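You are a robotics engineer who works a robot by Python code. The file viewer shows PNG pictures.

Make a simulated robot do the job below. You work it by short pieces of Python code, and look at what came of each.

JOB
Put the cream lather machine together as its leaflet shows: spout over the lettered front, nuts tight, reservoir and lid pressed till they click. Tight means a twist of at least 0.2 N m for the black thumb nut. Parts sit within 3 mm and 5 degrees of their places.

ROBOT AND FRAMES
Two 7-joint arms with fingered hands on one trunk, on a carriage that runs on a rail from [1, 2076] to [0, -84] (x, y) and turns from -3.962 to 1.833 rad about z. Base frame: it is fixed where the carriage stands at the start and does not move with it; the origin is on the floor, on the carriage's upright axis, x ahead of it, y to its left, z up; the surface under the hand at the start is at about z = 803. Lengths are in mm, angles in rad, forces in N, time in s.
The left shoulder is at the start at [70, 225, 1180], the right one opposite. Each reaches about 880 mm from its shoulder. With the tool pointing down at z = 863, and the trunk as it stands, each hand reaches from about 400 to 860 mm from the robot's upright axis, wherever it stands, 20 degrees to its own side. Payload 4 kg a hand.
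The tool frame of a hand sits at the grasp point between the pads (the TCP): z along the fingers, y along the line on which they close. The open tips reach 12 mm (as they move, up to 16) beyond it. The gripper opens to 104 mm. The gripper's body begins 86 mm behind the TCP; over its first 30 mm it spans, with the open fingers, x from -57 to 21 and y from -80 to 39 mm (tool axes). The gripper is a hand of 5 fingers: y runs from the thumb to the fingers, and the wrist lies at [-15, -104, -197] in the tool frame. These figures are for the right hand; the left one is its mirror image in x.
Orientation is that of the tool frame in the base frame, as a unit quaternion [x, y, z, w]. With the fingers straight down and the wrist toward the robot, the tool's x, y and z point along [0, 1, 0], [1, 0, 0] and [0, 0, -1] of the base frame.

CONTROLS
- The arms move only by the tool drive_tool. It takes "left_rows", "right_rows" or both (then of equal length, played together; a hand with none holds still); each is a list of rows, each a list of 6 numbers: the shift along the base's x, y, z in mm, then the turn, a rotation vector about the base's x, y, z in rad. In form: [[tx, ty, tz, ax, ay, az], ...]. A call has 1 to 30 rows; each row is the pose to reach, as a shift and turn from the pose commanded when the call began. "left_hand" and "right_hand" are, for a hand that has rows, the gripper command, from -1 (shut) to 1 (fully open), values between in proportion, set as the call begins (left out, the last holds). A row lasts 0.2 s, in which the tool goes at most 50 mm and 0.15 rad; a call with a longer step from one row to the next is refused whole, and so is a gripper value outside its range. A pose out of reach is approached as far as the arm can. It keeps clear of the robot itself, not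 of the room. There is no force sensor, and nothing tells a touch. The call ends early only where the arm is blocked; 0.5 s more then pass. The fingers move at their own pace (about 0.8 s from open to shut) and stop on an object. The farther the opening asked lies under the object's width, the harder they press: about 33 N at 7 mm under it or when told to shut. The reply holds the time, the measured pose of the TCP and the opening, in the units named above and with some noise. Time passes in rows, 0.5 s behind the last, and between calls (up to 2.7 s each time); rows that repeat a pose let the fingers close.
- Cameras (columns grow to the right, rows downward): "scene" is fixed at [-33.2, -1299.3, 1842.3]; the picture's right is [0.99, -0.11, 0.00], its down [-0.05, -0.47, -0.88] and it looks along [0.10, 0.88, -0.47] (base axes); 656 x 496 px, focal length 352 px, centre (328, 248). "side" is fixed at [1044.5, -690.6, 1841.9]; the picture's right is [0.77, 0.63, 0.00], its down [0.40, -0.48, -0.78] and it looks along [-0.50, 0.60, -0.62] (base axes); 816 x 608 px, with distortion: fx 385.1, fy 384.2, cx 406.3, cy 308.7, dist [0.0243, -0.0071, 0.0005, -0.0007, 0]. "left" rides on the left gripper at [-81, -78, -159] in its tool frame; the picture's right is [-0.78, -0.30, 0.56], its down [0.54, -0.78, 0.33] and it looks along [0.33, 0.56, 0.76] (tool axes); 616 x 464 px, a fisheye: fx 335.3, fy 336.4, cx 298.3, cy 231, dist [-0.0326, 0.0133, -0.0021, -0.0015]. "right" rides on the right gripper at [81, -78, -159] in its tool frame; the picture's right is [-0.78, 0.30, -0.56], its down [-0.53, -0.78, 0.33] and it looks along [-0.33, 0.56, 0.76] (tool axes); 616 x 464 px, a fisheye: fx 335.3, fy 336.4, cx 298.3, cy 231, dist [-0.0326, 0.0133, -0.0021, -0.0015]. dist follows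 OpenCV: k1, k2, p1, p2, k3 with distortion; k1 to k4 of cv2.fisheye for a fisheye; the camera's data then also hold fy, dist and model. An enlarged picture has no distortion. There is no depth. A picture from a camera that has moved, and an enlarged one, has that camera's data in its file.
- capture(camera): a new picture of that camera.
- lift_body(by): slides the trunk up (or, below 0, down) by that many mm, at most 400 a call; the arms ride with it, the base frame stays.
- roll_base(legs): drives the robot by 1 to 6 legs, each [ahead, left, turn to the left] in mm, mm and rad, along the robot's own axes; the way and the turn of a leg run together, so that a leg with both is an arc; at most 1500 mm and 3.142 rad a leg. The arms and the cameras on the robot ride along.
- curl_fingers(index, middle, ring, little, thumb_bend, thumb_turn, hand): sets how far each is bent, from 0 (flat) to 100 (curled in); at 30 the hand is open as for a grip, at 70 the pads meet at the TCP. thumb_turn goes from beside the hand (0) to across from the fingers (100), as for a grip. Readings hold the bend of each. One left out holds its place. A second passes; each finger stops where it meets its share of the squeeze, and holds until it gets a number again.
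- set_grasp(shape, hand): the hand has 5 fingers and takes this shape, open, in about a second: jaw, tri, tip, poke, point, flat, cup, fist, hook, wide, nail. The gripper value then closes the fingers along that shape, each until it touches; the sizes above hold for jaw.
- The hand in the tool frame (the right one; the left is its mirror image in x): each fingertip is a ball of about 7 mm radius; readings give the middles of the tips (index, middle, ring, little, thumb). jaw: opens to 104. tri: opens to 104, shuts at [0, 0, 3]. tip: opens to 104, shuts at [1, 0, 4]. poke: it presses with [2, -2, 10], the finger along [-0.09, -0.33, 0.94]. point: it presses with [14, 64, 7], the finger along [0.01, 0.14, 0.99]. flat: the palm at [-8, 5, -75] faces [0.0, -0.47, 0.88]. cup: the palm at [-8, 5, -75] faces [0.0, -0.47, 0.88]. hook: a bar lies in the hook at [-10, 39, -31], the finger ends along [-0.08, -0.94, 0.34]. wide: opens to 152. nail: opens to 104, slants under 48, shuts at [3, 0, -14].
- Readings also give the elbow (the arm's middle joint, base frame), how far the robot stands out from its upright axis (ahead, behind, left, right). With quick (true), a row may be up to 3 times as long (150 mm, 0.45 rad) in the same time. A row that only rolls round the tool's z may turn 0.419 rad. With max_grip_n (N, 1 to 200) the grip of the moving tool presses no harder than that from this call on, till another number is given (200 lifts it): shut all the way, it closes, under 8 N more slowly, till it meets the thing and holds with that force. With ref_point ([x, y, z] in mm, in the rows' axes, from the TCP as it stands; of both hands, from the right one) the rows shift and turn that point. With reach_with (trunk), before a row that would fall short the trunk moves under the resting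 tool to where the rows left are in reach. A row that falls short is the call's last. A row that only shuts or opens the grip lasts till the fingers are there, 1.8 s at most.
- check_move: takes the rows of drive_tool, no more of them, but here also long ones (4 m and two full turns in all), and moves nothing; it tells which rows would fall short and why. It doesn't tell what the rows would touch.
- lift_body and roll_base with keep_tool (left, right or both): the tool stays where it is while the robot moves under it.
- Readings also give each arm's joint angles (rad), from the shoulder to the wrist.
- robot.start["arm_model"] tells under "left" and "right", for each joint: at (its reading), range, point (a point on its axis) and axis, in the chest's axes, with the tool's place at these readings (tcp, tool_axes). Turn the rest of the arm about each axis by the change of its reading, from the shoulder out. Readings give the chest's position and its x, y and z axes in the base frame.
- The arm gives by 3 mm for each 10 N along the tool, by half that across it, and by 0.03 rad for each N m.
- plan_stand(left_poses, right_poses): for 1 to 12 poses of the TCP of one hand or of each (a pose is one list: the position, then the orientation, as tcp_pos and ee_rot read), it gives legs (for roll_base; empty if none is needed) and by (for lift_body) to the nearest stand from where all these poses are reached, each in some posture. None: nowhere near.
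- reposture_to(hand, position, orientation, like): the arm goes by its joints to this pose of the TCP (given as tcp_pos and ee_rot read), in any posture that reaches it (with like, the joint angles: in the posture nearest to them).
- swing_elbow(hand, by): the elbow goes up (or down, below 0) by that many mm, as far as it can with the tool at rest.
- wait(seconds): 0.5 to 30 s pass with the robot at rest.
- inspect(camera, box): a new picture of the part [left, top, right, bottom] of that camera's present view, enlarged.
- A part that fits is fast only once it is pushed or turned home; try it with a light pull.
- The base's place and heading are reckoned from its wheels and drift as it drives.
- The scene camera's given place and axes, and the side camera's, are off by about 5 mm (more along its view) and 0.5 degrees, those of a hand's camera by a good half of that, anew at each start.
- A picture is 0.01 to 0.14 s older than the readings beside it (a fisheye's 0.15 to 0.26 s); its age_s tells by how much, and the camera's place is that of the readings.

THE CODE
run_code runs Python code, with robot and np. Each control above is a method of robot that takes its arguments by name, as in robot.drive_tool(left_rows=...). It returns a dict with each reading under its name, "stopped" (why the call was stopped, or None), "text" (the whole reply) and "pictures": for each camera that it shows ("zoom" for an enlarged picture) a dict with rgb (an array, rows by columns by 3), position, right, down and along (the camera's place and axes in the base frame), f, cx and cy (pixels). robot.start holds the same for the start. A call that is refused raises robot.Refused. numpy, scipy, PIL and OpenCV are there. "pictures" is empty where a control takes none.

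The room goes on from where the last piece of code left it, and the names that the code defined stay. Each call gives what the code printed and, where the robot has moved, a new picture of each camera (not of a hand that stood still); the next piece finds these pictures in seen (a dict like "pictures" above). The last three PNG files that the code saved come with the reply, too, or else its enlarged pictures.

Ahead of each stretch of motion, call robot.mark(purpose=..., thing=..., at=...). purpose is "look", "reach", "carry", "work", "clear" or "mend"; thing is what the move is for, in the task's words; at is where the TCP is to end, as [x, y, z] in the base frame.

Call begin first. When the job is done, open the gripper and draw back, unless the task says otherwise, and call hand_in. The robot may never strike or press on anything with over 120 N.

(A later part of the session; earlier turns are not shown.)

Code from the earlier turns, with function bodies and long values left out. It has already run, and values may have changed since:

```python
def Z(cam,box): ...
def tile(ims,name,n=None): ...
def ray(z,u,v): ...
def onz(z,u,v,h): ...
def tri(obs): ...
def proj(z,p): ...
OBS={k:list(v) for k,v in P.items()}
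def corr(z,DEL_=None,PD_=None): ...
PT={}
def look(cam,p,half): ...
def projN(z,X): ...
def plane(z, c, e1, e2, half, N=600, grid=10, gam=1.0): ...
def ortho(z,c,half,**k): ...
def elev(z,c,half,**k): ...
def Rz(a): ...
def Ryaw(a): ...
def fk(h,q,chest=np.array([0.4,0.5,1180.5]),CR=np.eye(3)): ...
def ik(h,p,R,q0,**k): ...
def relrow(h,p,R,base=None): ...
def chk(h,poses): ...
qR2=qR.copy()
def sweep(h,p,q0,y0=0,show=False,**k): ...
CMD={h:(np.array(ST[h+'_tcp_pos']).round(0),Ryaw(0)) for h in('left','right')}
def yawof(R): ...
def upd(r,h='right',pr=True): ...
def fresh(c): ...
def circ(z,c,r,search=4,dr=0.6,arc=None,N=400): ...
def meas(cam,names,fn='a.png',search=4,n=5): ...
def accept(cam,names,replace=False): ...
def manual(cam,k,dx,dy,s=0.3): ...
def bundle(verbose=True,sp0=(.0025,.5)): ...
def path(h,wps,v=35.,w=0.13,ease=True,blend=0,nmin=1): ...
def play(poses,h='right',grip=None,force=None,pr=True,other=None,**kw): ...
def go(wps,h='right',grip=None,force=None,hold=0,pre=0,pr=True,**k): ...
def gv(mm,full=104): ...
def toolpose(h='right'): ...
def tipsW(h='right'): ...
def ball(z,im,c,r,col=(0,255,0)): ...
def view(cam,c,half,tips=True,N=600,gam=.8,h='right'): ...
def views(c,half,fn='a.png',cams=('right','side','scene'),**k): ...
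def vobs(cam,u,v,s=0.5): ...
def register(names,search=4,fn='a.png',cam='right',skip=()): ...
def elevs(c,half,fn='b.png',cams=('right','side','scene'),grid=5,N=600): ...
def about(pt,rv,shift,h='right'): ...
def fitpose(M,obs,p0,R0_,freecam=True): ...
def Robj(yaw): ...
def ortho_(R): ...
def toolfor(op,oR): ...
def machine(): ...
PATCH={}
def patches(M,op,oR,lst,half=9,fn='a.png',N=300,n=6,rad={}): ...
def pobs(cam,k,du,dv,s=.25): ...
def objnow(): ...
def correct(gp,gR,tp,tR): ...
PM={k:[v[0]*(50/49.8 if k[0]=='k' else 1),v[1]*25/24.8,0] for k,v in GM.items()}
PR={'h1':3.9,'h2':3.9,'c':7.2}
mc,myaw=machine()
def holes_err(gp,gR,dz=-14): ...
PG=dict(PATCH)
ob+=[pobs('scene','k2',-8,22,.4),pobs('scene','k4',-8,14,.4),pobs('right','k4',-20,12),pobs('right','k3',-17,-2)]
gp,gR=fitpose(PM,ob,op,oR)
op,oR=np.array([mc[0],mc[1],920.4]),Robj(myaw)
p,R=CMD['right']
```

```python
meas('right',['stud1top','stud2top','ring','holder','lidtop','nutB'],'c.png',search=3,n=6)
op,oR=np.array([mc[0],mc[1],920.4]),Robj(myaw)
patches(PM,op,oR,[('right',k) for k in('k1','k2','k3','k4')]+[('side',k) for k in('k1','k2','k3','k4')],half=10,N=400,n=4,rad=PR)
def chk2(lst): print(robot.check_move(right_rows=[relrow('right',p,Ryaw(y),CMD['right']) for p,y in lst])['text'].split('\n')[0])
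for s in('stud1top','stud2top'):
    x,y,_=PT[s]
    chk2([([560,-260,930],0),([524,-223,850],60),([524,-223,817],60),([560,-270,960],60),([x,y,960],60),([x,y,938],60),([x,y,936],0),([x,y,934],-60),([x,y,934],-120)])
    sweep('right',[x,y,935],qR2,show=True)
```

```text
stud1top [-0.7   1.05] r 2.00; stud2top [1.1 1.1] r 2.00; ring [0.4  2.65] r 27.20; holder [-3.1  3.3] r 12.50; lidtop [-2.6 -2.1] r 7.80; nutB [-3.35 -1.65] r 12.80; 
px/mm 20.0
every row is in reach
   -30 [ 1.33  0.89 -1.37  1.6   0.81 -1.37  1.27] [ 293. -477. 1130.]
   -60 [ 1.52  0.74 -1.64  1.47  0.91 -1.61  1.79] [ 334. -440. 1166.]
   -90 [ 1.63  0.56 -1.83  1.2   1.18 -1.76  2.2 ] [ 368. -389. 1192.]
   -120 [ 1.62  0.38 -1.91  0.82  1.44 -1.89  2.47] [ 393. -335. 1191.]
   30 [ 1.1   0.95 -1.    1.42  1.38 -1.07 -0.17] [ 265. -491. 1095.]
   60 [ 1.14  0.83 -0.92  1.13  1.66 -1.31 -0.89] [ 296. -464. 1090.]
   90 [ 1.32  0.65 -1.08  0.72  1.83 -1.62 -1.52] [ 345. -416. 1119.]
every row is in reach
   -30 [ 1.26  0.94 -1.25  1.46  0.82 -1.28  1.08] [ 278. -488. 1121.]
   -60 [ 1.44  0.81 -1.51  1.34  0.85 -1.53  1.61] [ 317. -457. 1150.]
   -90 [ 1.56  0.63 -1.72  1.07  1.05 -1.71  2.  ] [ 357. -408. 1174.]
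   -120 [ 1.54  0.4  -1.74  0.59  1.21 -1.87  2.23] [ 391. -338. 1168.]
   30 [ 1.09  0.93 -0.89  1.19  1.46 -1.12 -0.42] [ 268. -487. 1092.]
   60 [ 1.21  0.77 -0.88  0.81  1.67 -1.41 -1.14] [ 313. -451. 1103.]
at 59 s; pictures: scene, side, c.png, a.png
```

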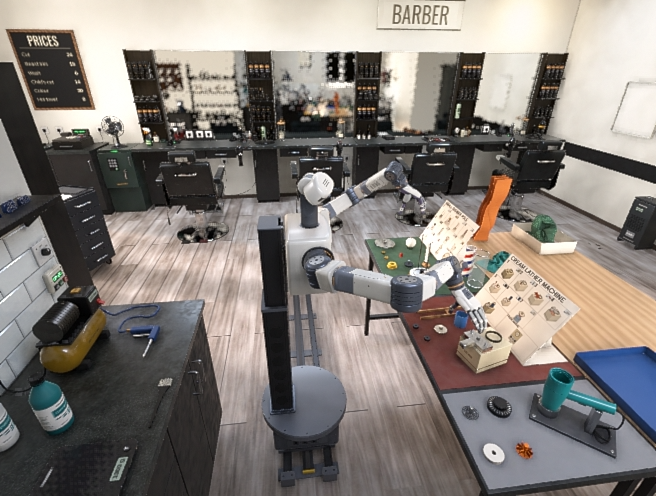

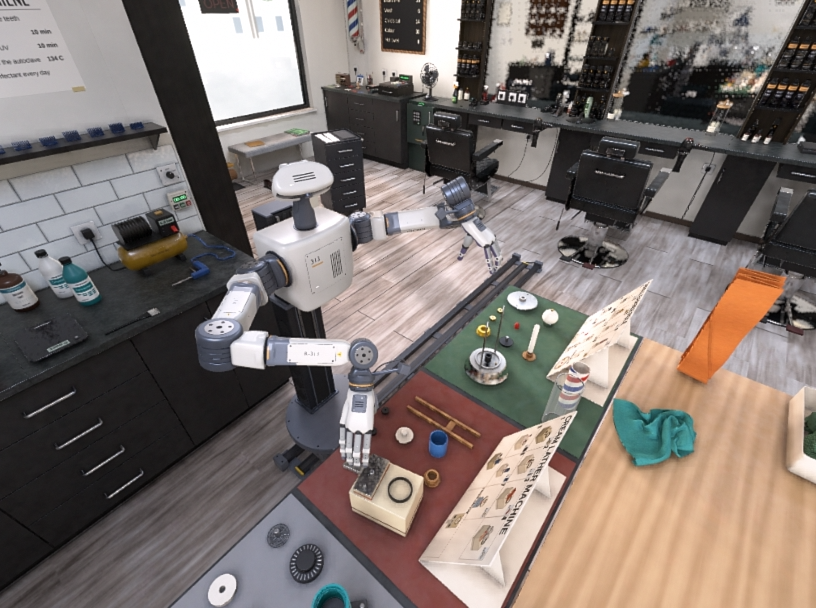

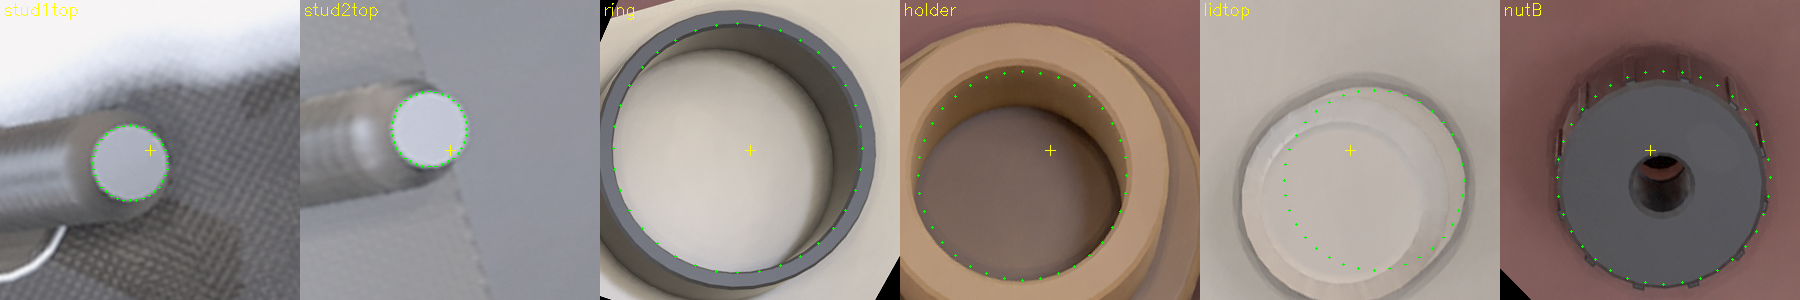

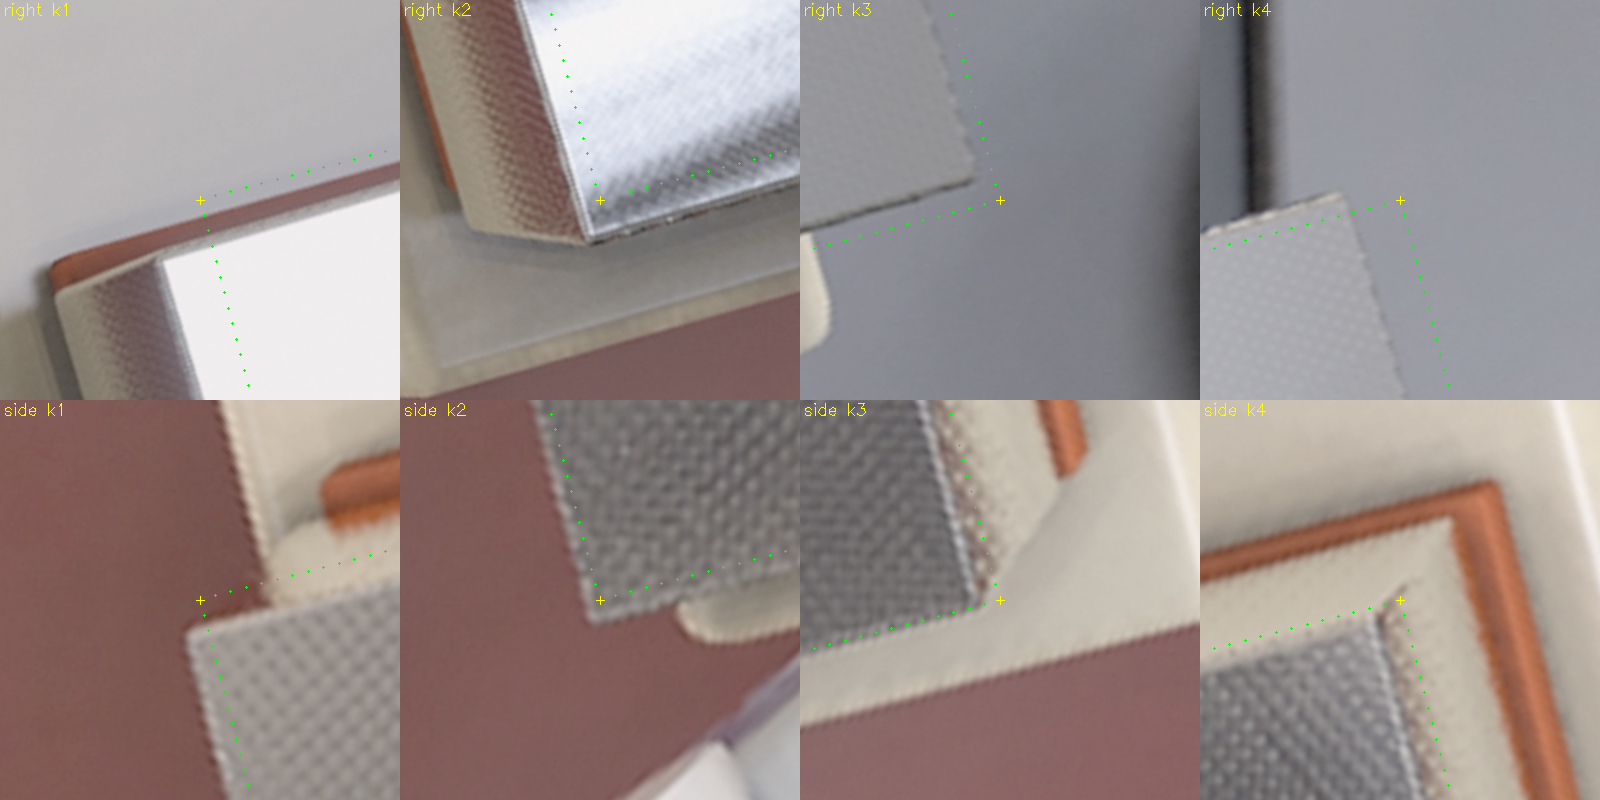

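```python
NB=PT['nutB'].copy();print(NB)
robot.mark(purpose='reach',thing='black thumb nut',at=[NB[0],NB[1],817])
upd(robot.set_grasp(shape='tri',hand='right'),pr=False)
tp=NB-Ryaw(10)@[0,1.2,0]
go([([548,-250,945],-20),([tp[0],tp[1],880],5),([tp[0],tp[1],838],10)],grip=gv(38),v=32,w=.13,blend=.8,hold=1)
fresh('right')
views(NB+[0,0,8],40,'a.png')
meas('right',['nutB','nutA','lidtop','cuptop'],'b.png',search=3)
print(tipsW()[[0,1,4]])
```

```text
[ 524.2  -223.15  818.88]
t 62.6 stopped None tcp [521.7, -224.7, 837.1] yaw 10.1 z [-0.004, -0.002, -1.0] open 35.9 tri
 tips [[9.0, 26.3, 3.4], [-8.2, 26.4, 4.6], [-24.7, -7.3, -54.6], [-35.7, -7.1, -62.2], [0.5, -27.1, 3.4]] bend [55.0, 55.0, 95.0, 96.0, 56.0, 100.0]
 q [1.559, 1.004, -2.042, 2.028, 0.653, -0.838, 1.288] elbow [265.9, -502.4, 1169.3] chest [0.4, -0.3, 1183.0]
 err [-1.32 -1.34 -0.9 ] [-1.78  4.1   2.43]
nutB [-0.9  1.8] r 12.20; nutA [-1.   0.3] r 11.80; lidtop [-2.3  1. ] r 7.80; cuptop [-3.35  2.1 ] r 22.90; 
[[ 545.99 -211.22  833.58]
 [ 549.11 -228.13  832.39]
 [ 494.92 -228.98  833.82]]
at 63 s; pictures: scene, right, side, a.png, b.png
```

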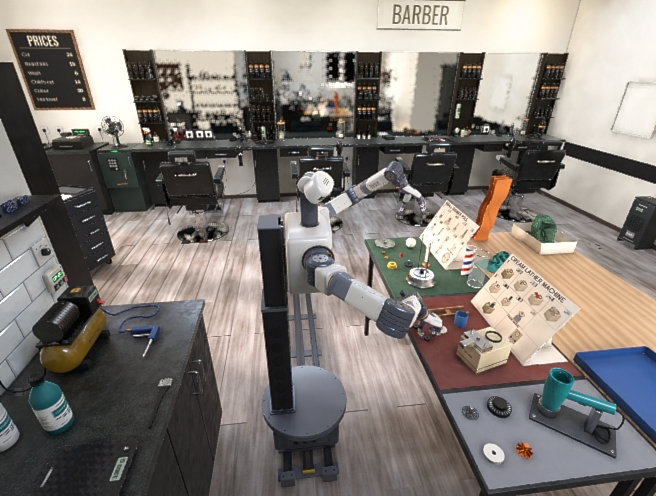

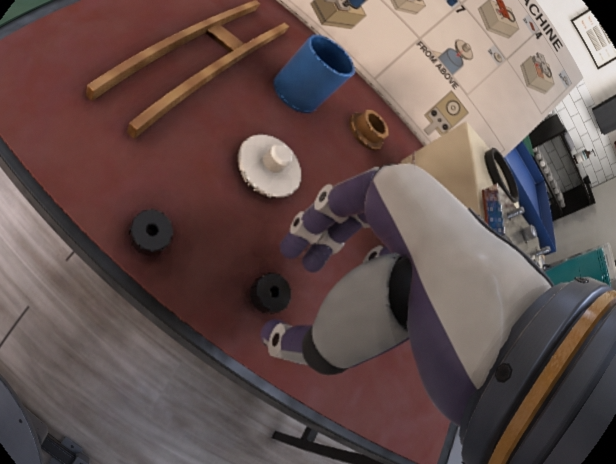

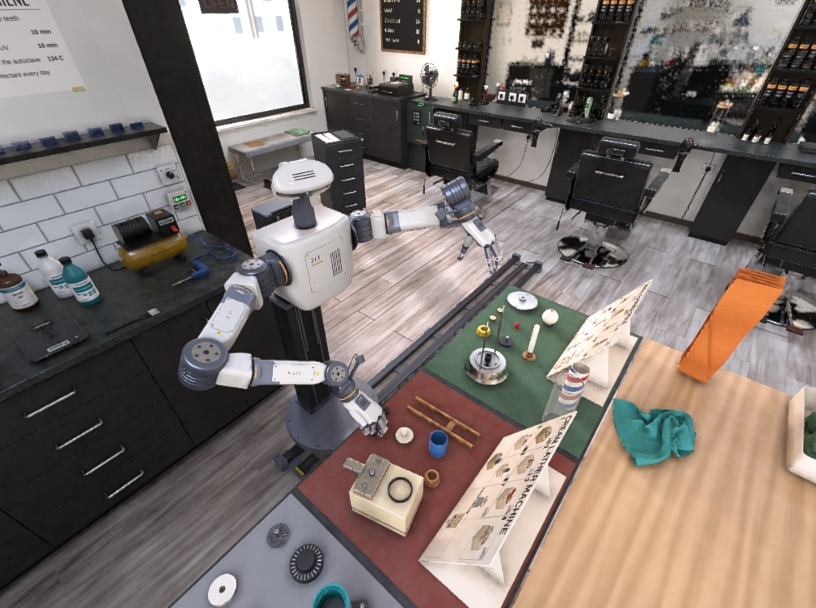

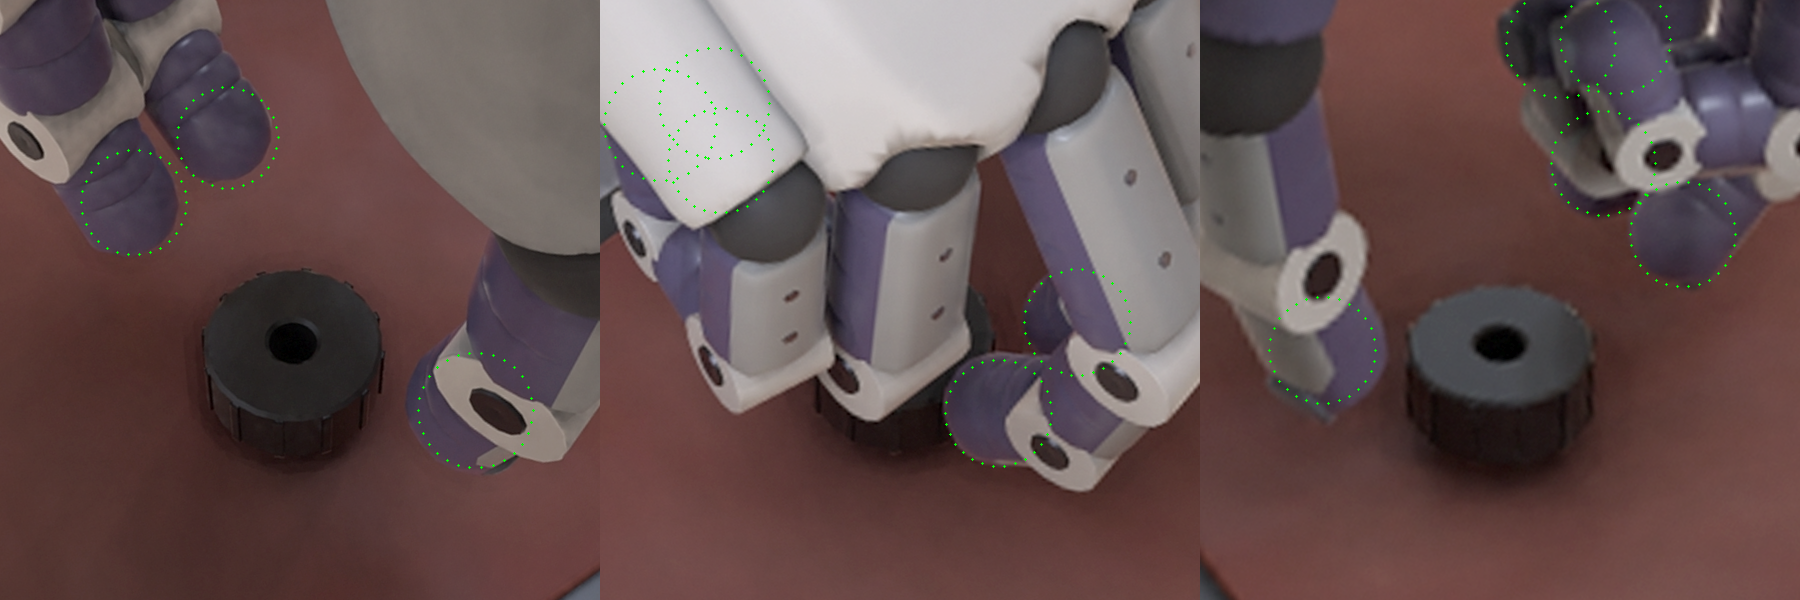

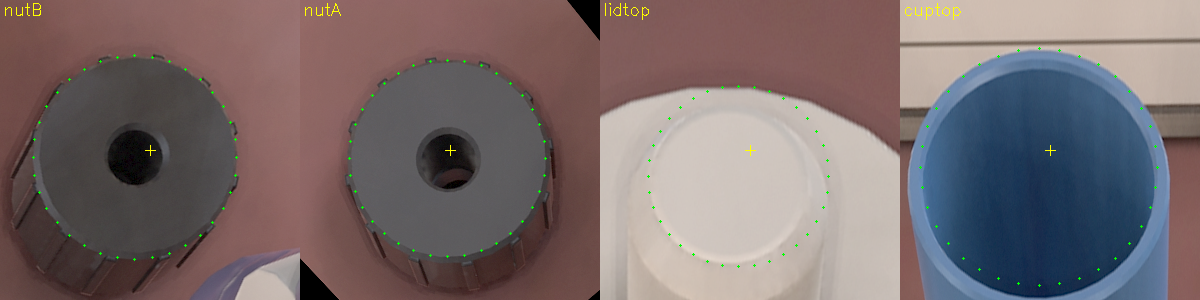

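```python
go([([tp[0]+.4,tp[1]+.9,817.8],10)],v=9)
play([CMD['right']],grip=-1,force=12)
fresh('right')
views(NB+[0,0,0],35,'a.png')
print(tipsW()[[0,1,4]])
```

```text
t 63.8 stopped None tcp [522.8, -221.4, 818.1] yaw 10.0 z [-0.003, -0.003, -1.0] open 35.9 tri
 tips [[9.0, 26.3, 3.4], [-8.2, 26.4, 4.6], [-24.7, -7.3, -54.6], [-35.7, -7.1, -62.2], [0.5, -27.1, 3.4]] bend [55.0, 55.0, 95.0, 96.0, 56.0, 100.0]
 q [1.503, 0.983, -2.037, 1.995, 0.597, -0.822, 1.321] elbow [274.0, -499.8, 1159.3] chest [0.2, -0.3, 1183.0]
 err [-0.62  1.06  0.3 ] [-3.06  2.57 -0.38]
t 65.3 stopped None tcp [522.8, -221.6, 818.6] yaw 10.0 z [-0.003, -0.003, -1.0] open 15.8 tri
 tips [[8.5, 14.2, 4.2], [-9.6, 16.7, 3.5], [-24.7, -7.0, -60.6], [-36.1, -7.9, -66.2], [-0.7, -15.9, 3.5]] bend [64.0, 63.0, 98.0, 99.0, 64.0, 100.0]
 q [1.504, 0.984, -2.035, 1.995, 0.599, -0.822, 1.319] elbow [274.0, -499.8, 1159.3] chest [0.3, -0.3, 1183.0]
 err [-0.62  0.86  0.8 ] [-3.06  2.57 -0.38]
[[ 535.3  -210.78  814.33]
 [ 540.9  -228.17  815.07]
 [ 507.25 -225.06  815.15]]
at 65 s; pictures: scene, right, side, a.png
```

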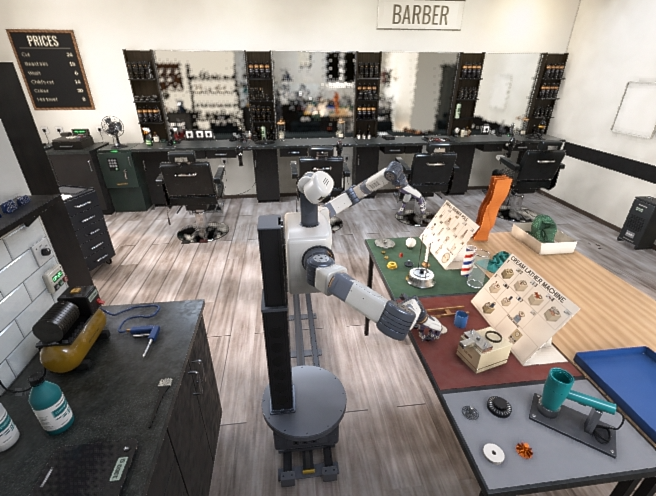

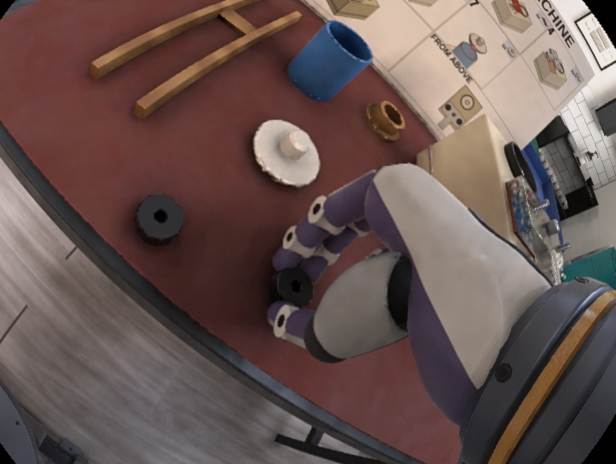

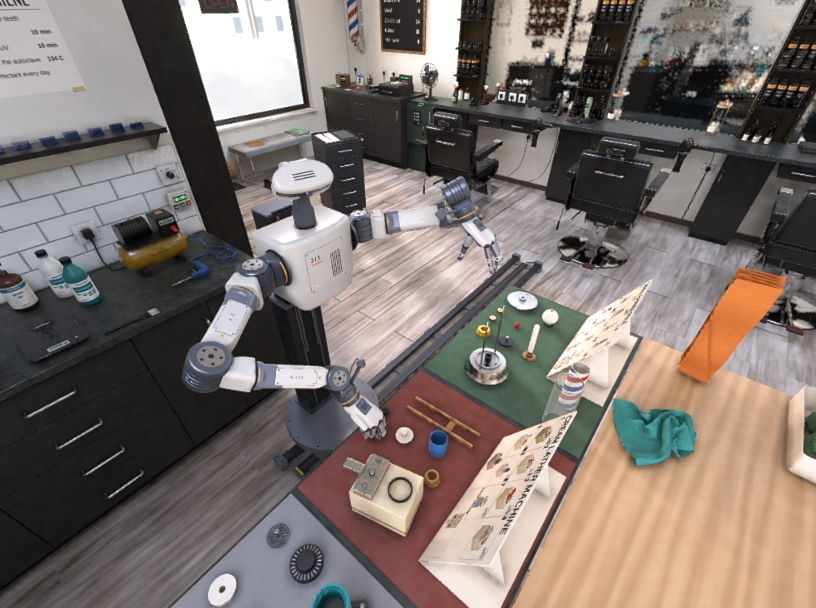

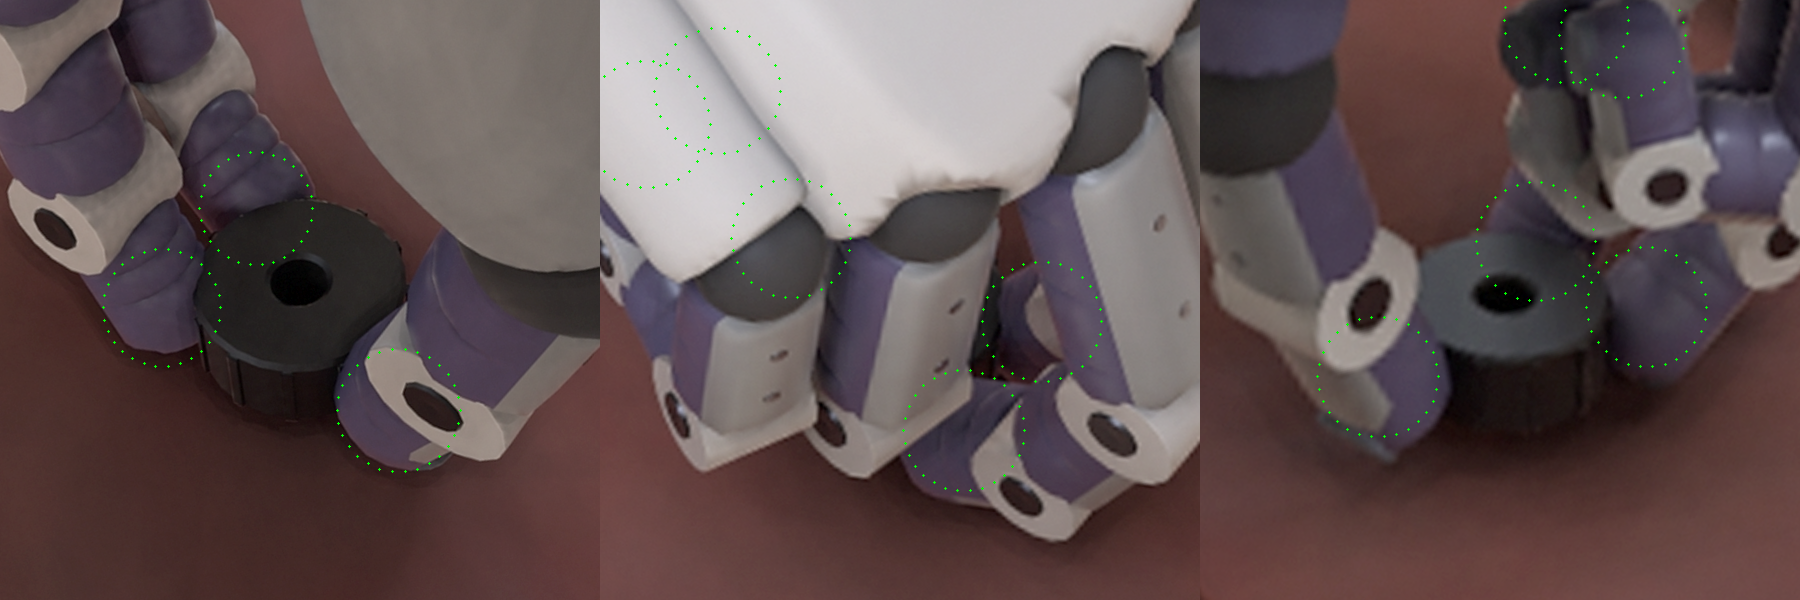

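```python
S1=PT['stud1top'].copy();S2=PT['stud2top'].copy()
robot.mark(purpose='carry',thing='black thumb nut',at=[S1[0],S1[1],945])
p,R=CMD['right']
tp=S1-Ryaw(15)@[-1,1.0,0]
go([(p+[0,0,40],R),([560,-255,955],12),([tp[0]-8,tp[1]+6,972],15),([tp[0],tp[1],957],15)],v=30,blend=.7,hold=1)
fresh('right')
views(S1+[0,0,10],32,'a.png',tips=False)
elevs(S1+[0,0,10],25,cams=('right','scene'))
```

```text
t 67.9 stopped None tcp [649.9, -325.1, 955.5] yaw 15.0 z [0.003, 0.0, -1.0] open 15.3 tri
 tips [[8.5, 13.3, 3.2], [-8.9, 15.9, 4.6], [-24.5, -5.5, -64.2], [-37.0, -5.9, -70.6], [-1.0, -16.0, 1.9]] bend [64.0, 63.0, 100.0, 100.0, 64.0, 100.0]
 q [1.805, 0.991, -1.99, 1.534, 1.494, -0.733, 0.354] elbow [267.3, -497.4, 1218.2] chest [-0.0, 0.9, 1179.0]
 err [ 0.9   1.03 -1.5 ] [ 0.37 -2.8  -0.81]
right right dir [-0.5  -0.86] px/mm 12.0
scene right dir [ 0.82 -0.57] px/mm 12.0
at 68 s; pictures: scene, right, side, a.png, b.png
```

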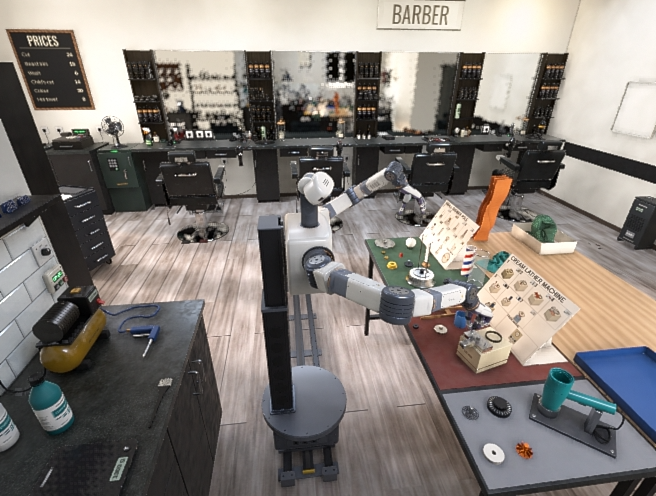

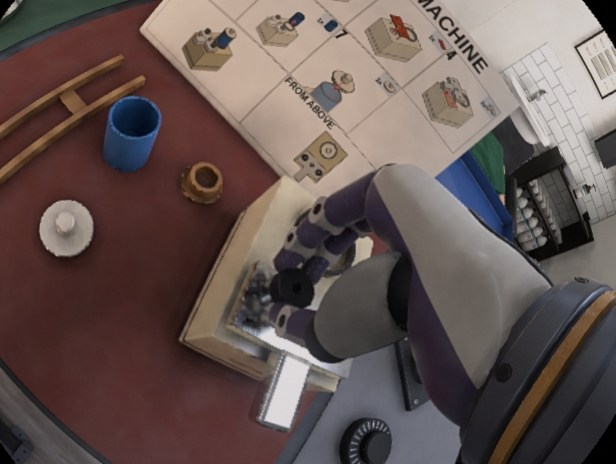

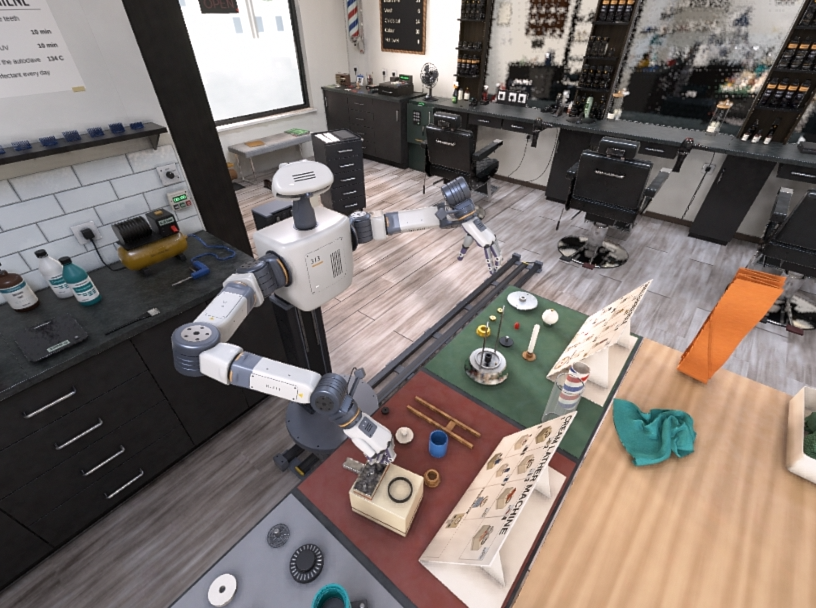

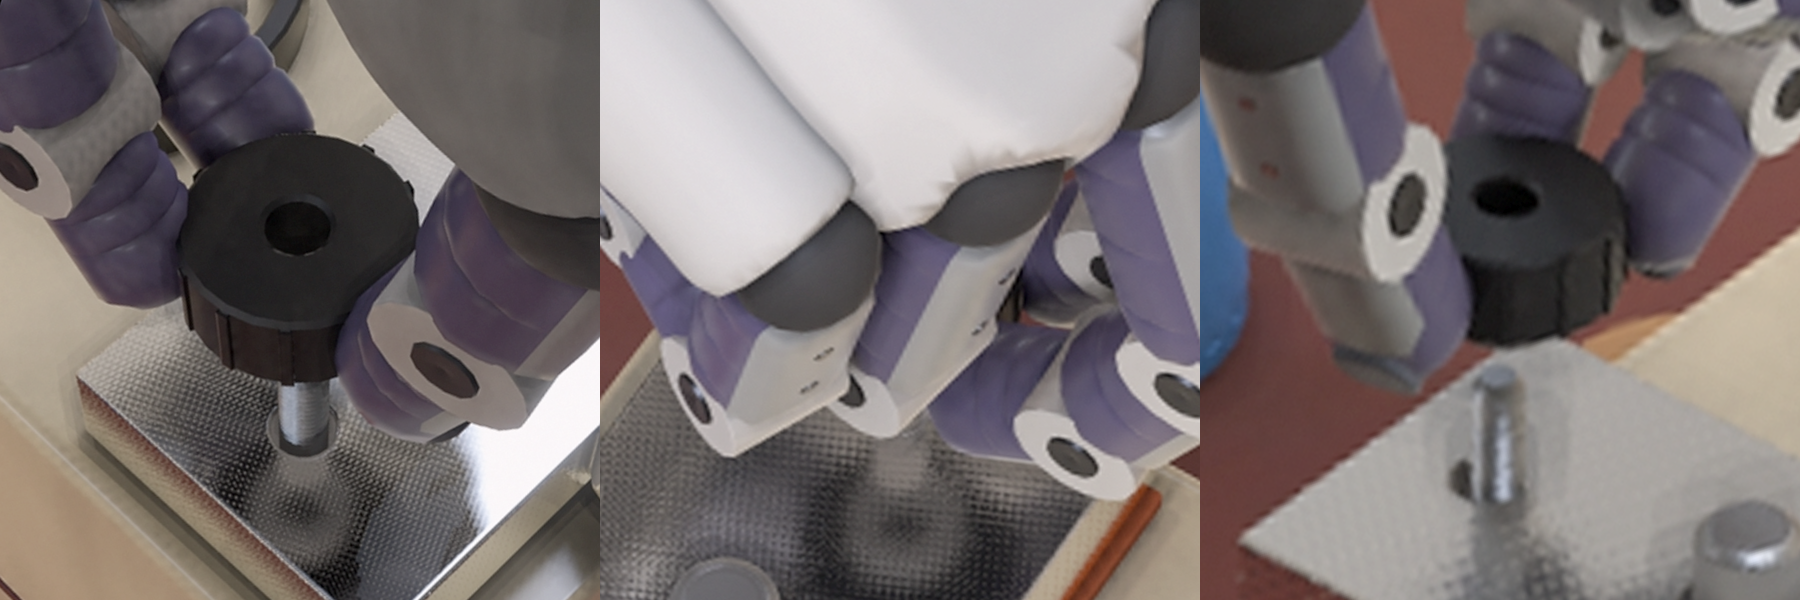

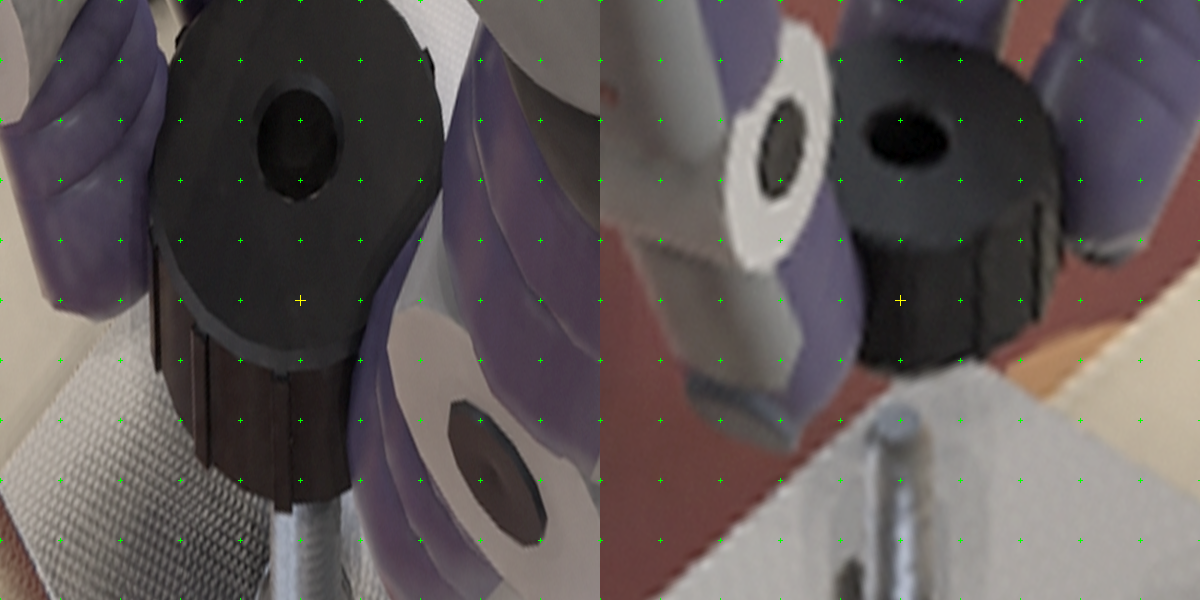

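```python
meas('right',['cuptop','holder','lidtop'],'c.png',search=5)
c=S1+[1,0.2,23.2]
ims=[ortho(look(cm,c,22),c,16,N=800,grid=4,gam=.45) for cm in('right','scene')]
tile(ims,'a.png')
```

```text
cuptop [-0.7  -1.55] r 22.70; holder [-0.5 -1. ] r 12.80; lidtop [-0.95 -0.75] r 7.50;
at 68 s; pictures: c.png, a.png
```

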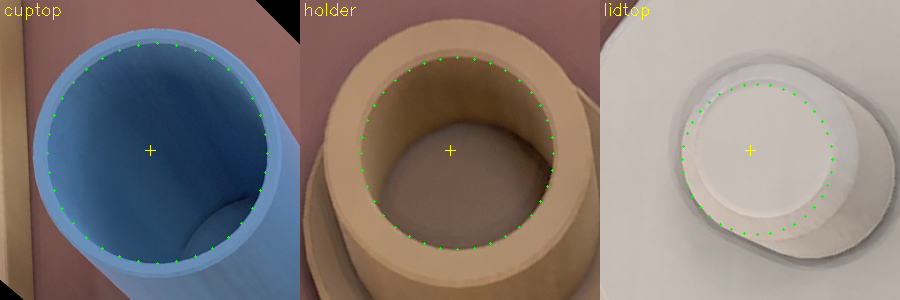

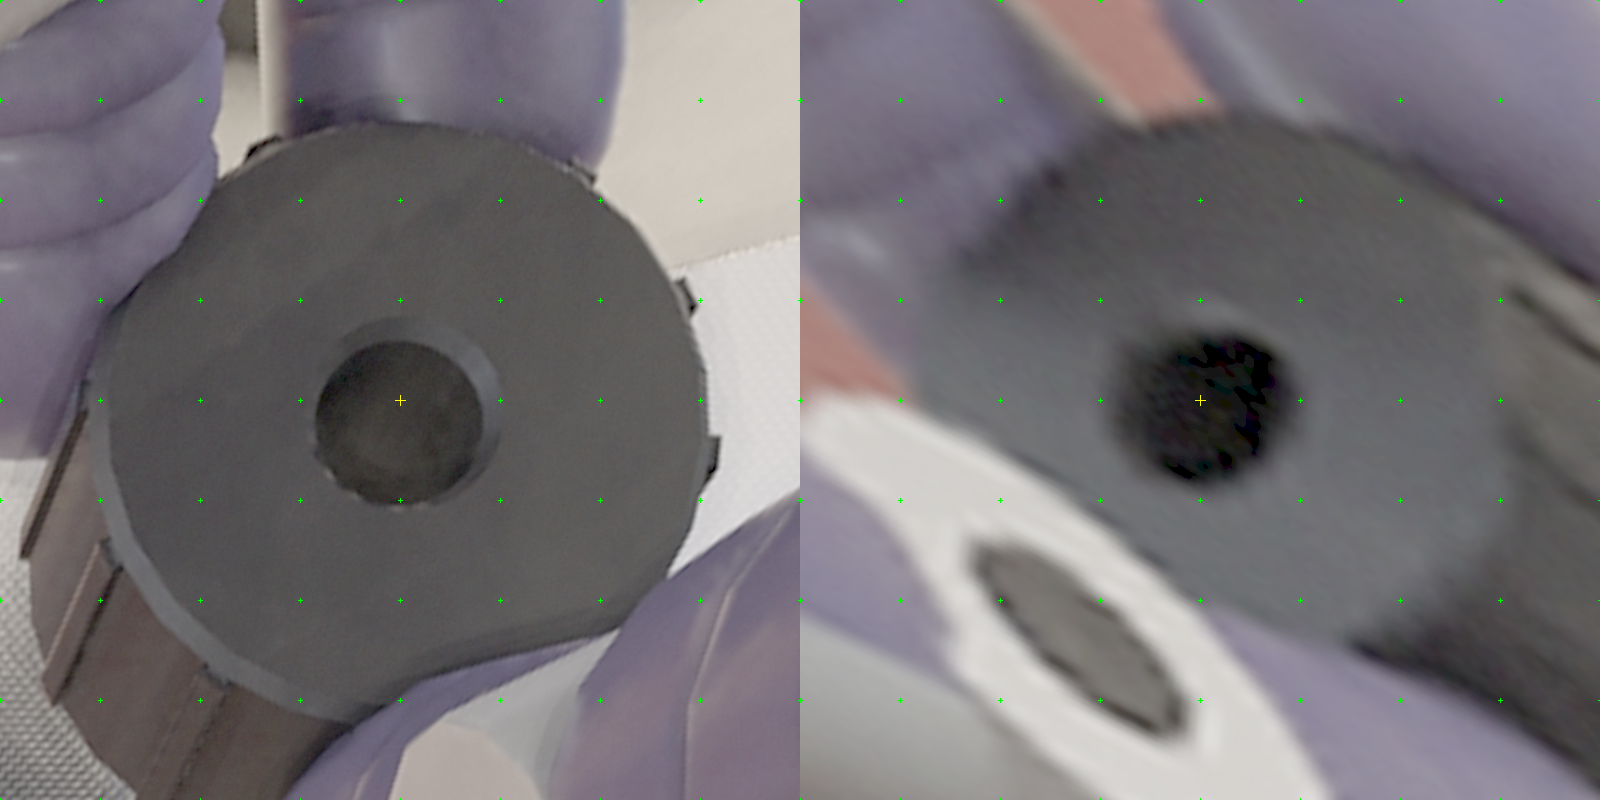

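```python
a=about(S1+[0.3,0.1,8],[0,-.025,0],[-.3,-.1,-3])
play([a]+[(a[0]+[0,0,-d],a[1]) for d in(2.5,5,7,8.5,8.5)])
fresh('right')
views(S1+[0,0,5],32,'a.png',tips=False)
elevs(S1+[0,0,0],25,cams=('right','scene'))
```

```text
t 69.3 stopped None tcp [648.5, -325.5, 945.4] yaw 15.0 z [0.029, -0.002, -1.0] open 16.1 tri
 tips [[8.5, 13.3, 3.2], [-8.7, 16.6, 3.4], [-24.4, -4.4, -66.5], [-37.0, -5.9, -70.6], [-1.0, -16.0, 1.9]] bend [64.0, 63.0, 100.0, 100.0, 64.0, 100.0]
 q [1.787, 1.005, -1.998, 1.557, 1.436, -0.695, 0.393] elbow [269.3, -505.0, 1211.9] chest [-0.1, 1.0, 1179.0]
 err [ 0.16  0.73 -0.06] [-1.91 -3.78 -0.83]
right right dir [-0.49 -0.87] px/mm 12.0
scene right dir [ 0.82 -0.57] px/mm 12.0
at 69 s; pictures: scene, right, side, a.png, b.png
```

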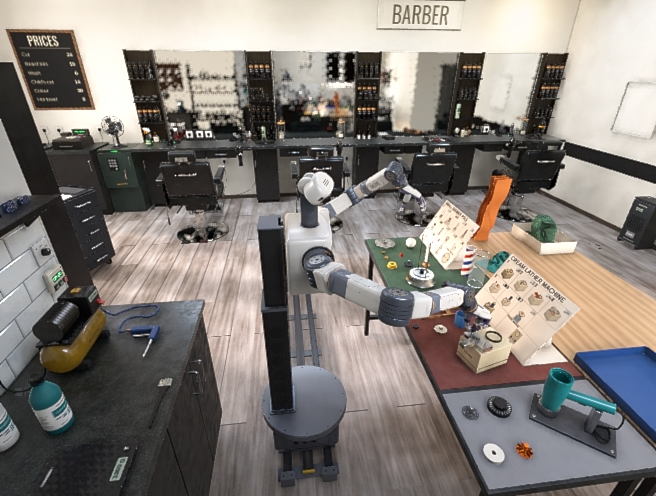

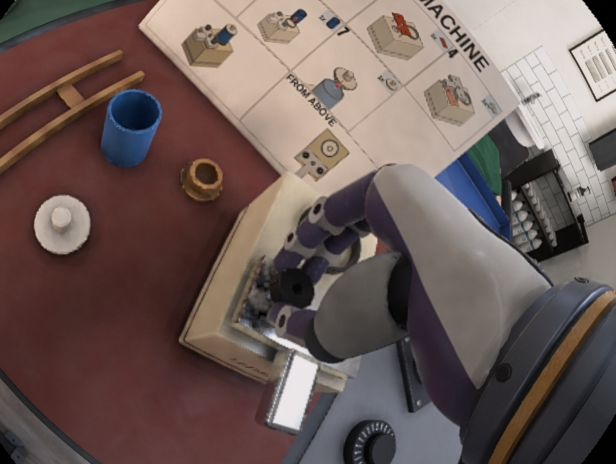

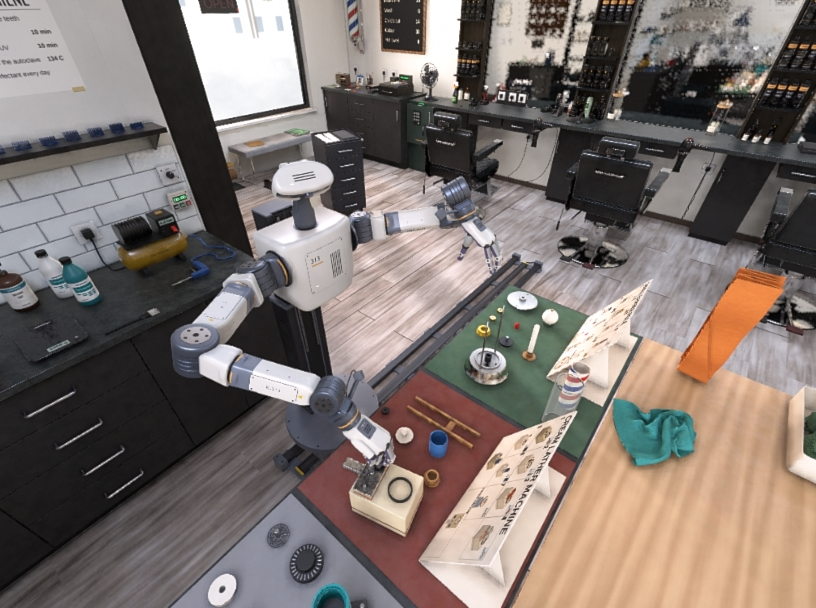

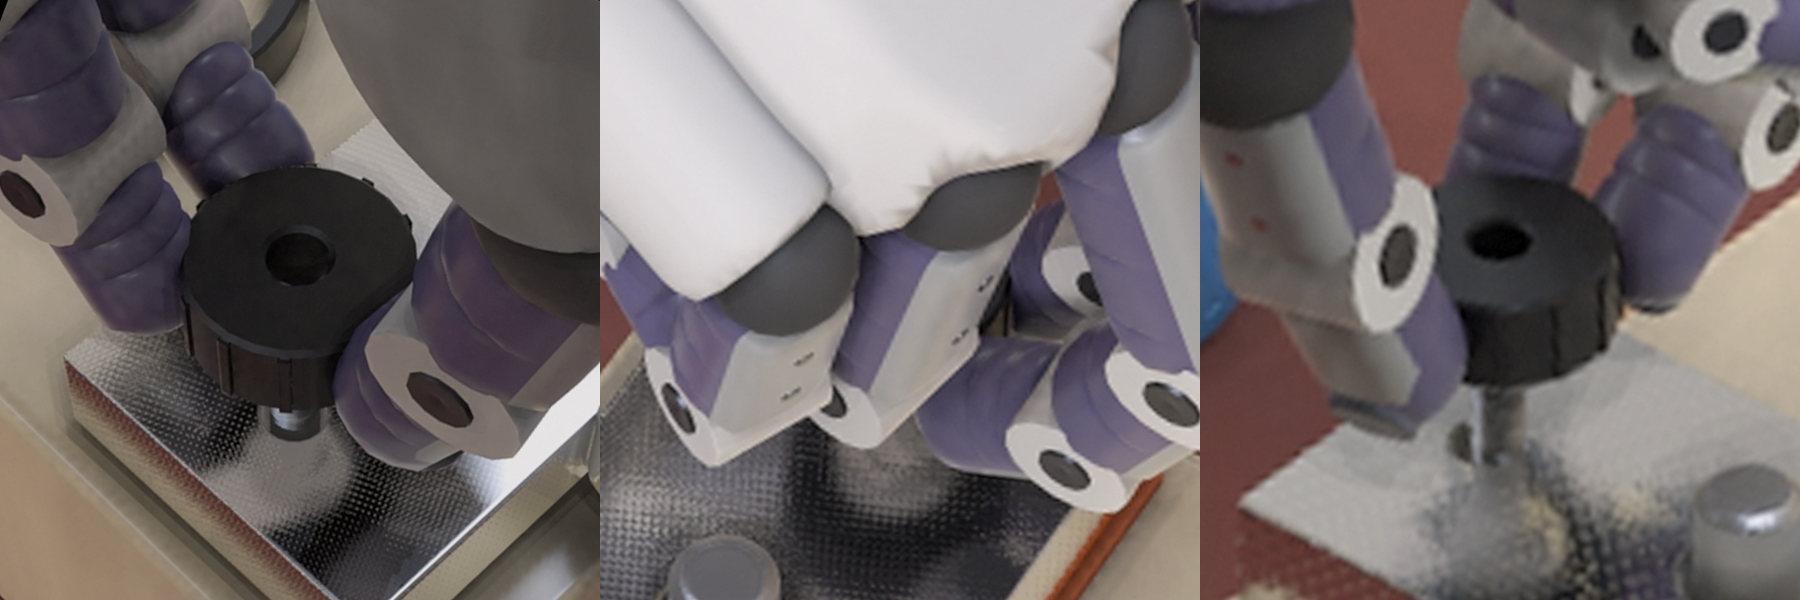

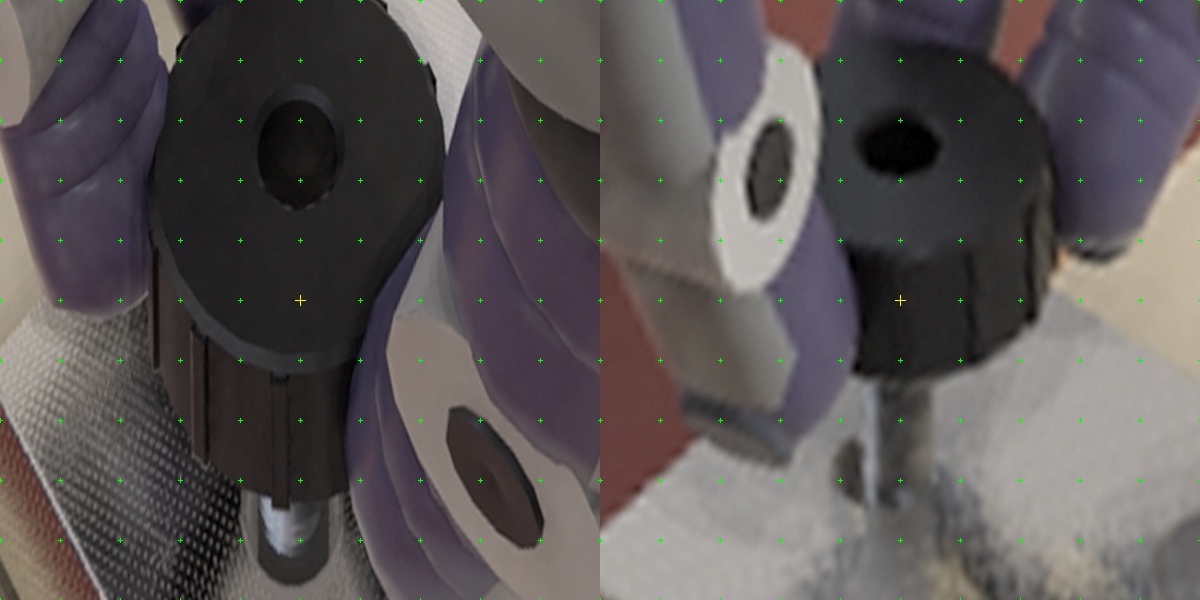

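```python
p,R=CMD['right']
play([(p+[0,0,-d],R) for d in(2,4,6,6)])
fresh('right')
views(S1+[0,0,0],32,'a.png',tips=False)
elevs(S1+[0,0,0],25,cams=('right','scene'))
```

```text
t 70.5 stopped None tcp [648.5, -325.7, 937.6] yaw 15.0 z [0.026, -0.002, -1.0] open 16.2 tri
 tips [[8.5, 13.3, 3.2], [-9.1, 17.1, 4.8], [-24.4, -4.4, -66.5], [-37.0, -5.9, -70.6], [-1.0, -16.0, 1.9]] bend [64.0, 63.0, 100.0, 100.0, 64.0, 100.0]
 q [1.773, 1.002, -2.0, 1.555, 1.426, -0.682, 0.401] elbow [267.8, -500.5, 1212.4] chest [0.1, 0.9, 1178.9]
 err [ 0.16  0.53 -1.86] [-2.28 -0.98 -0.84]
right right dir [-0.49 -0.87] px/mm 12.0
scene right dir [ 0.82 -0.57] px/mm 12.0
at 70 s; pictures: scene, right, side, a.png, b.png
```

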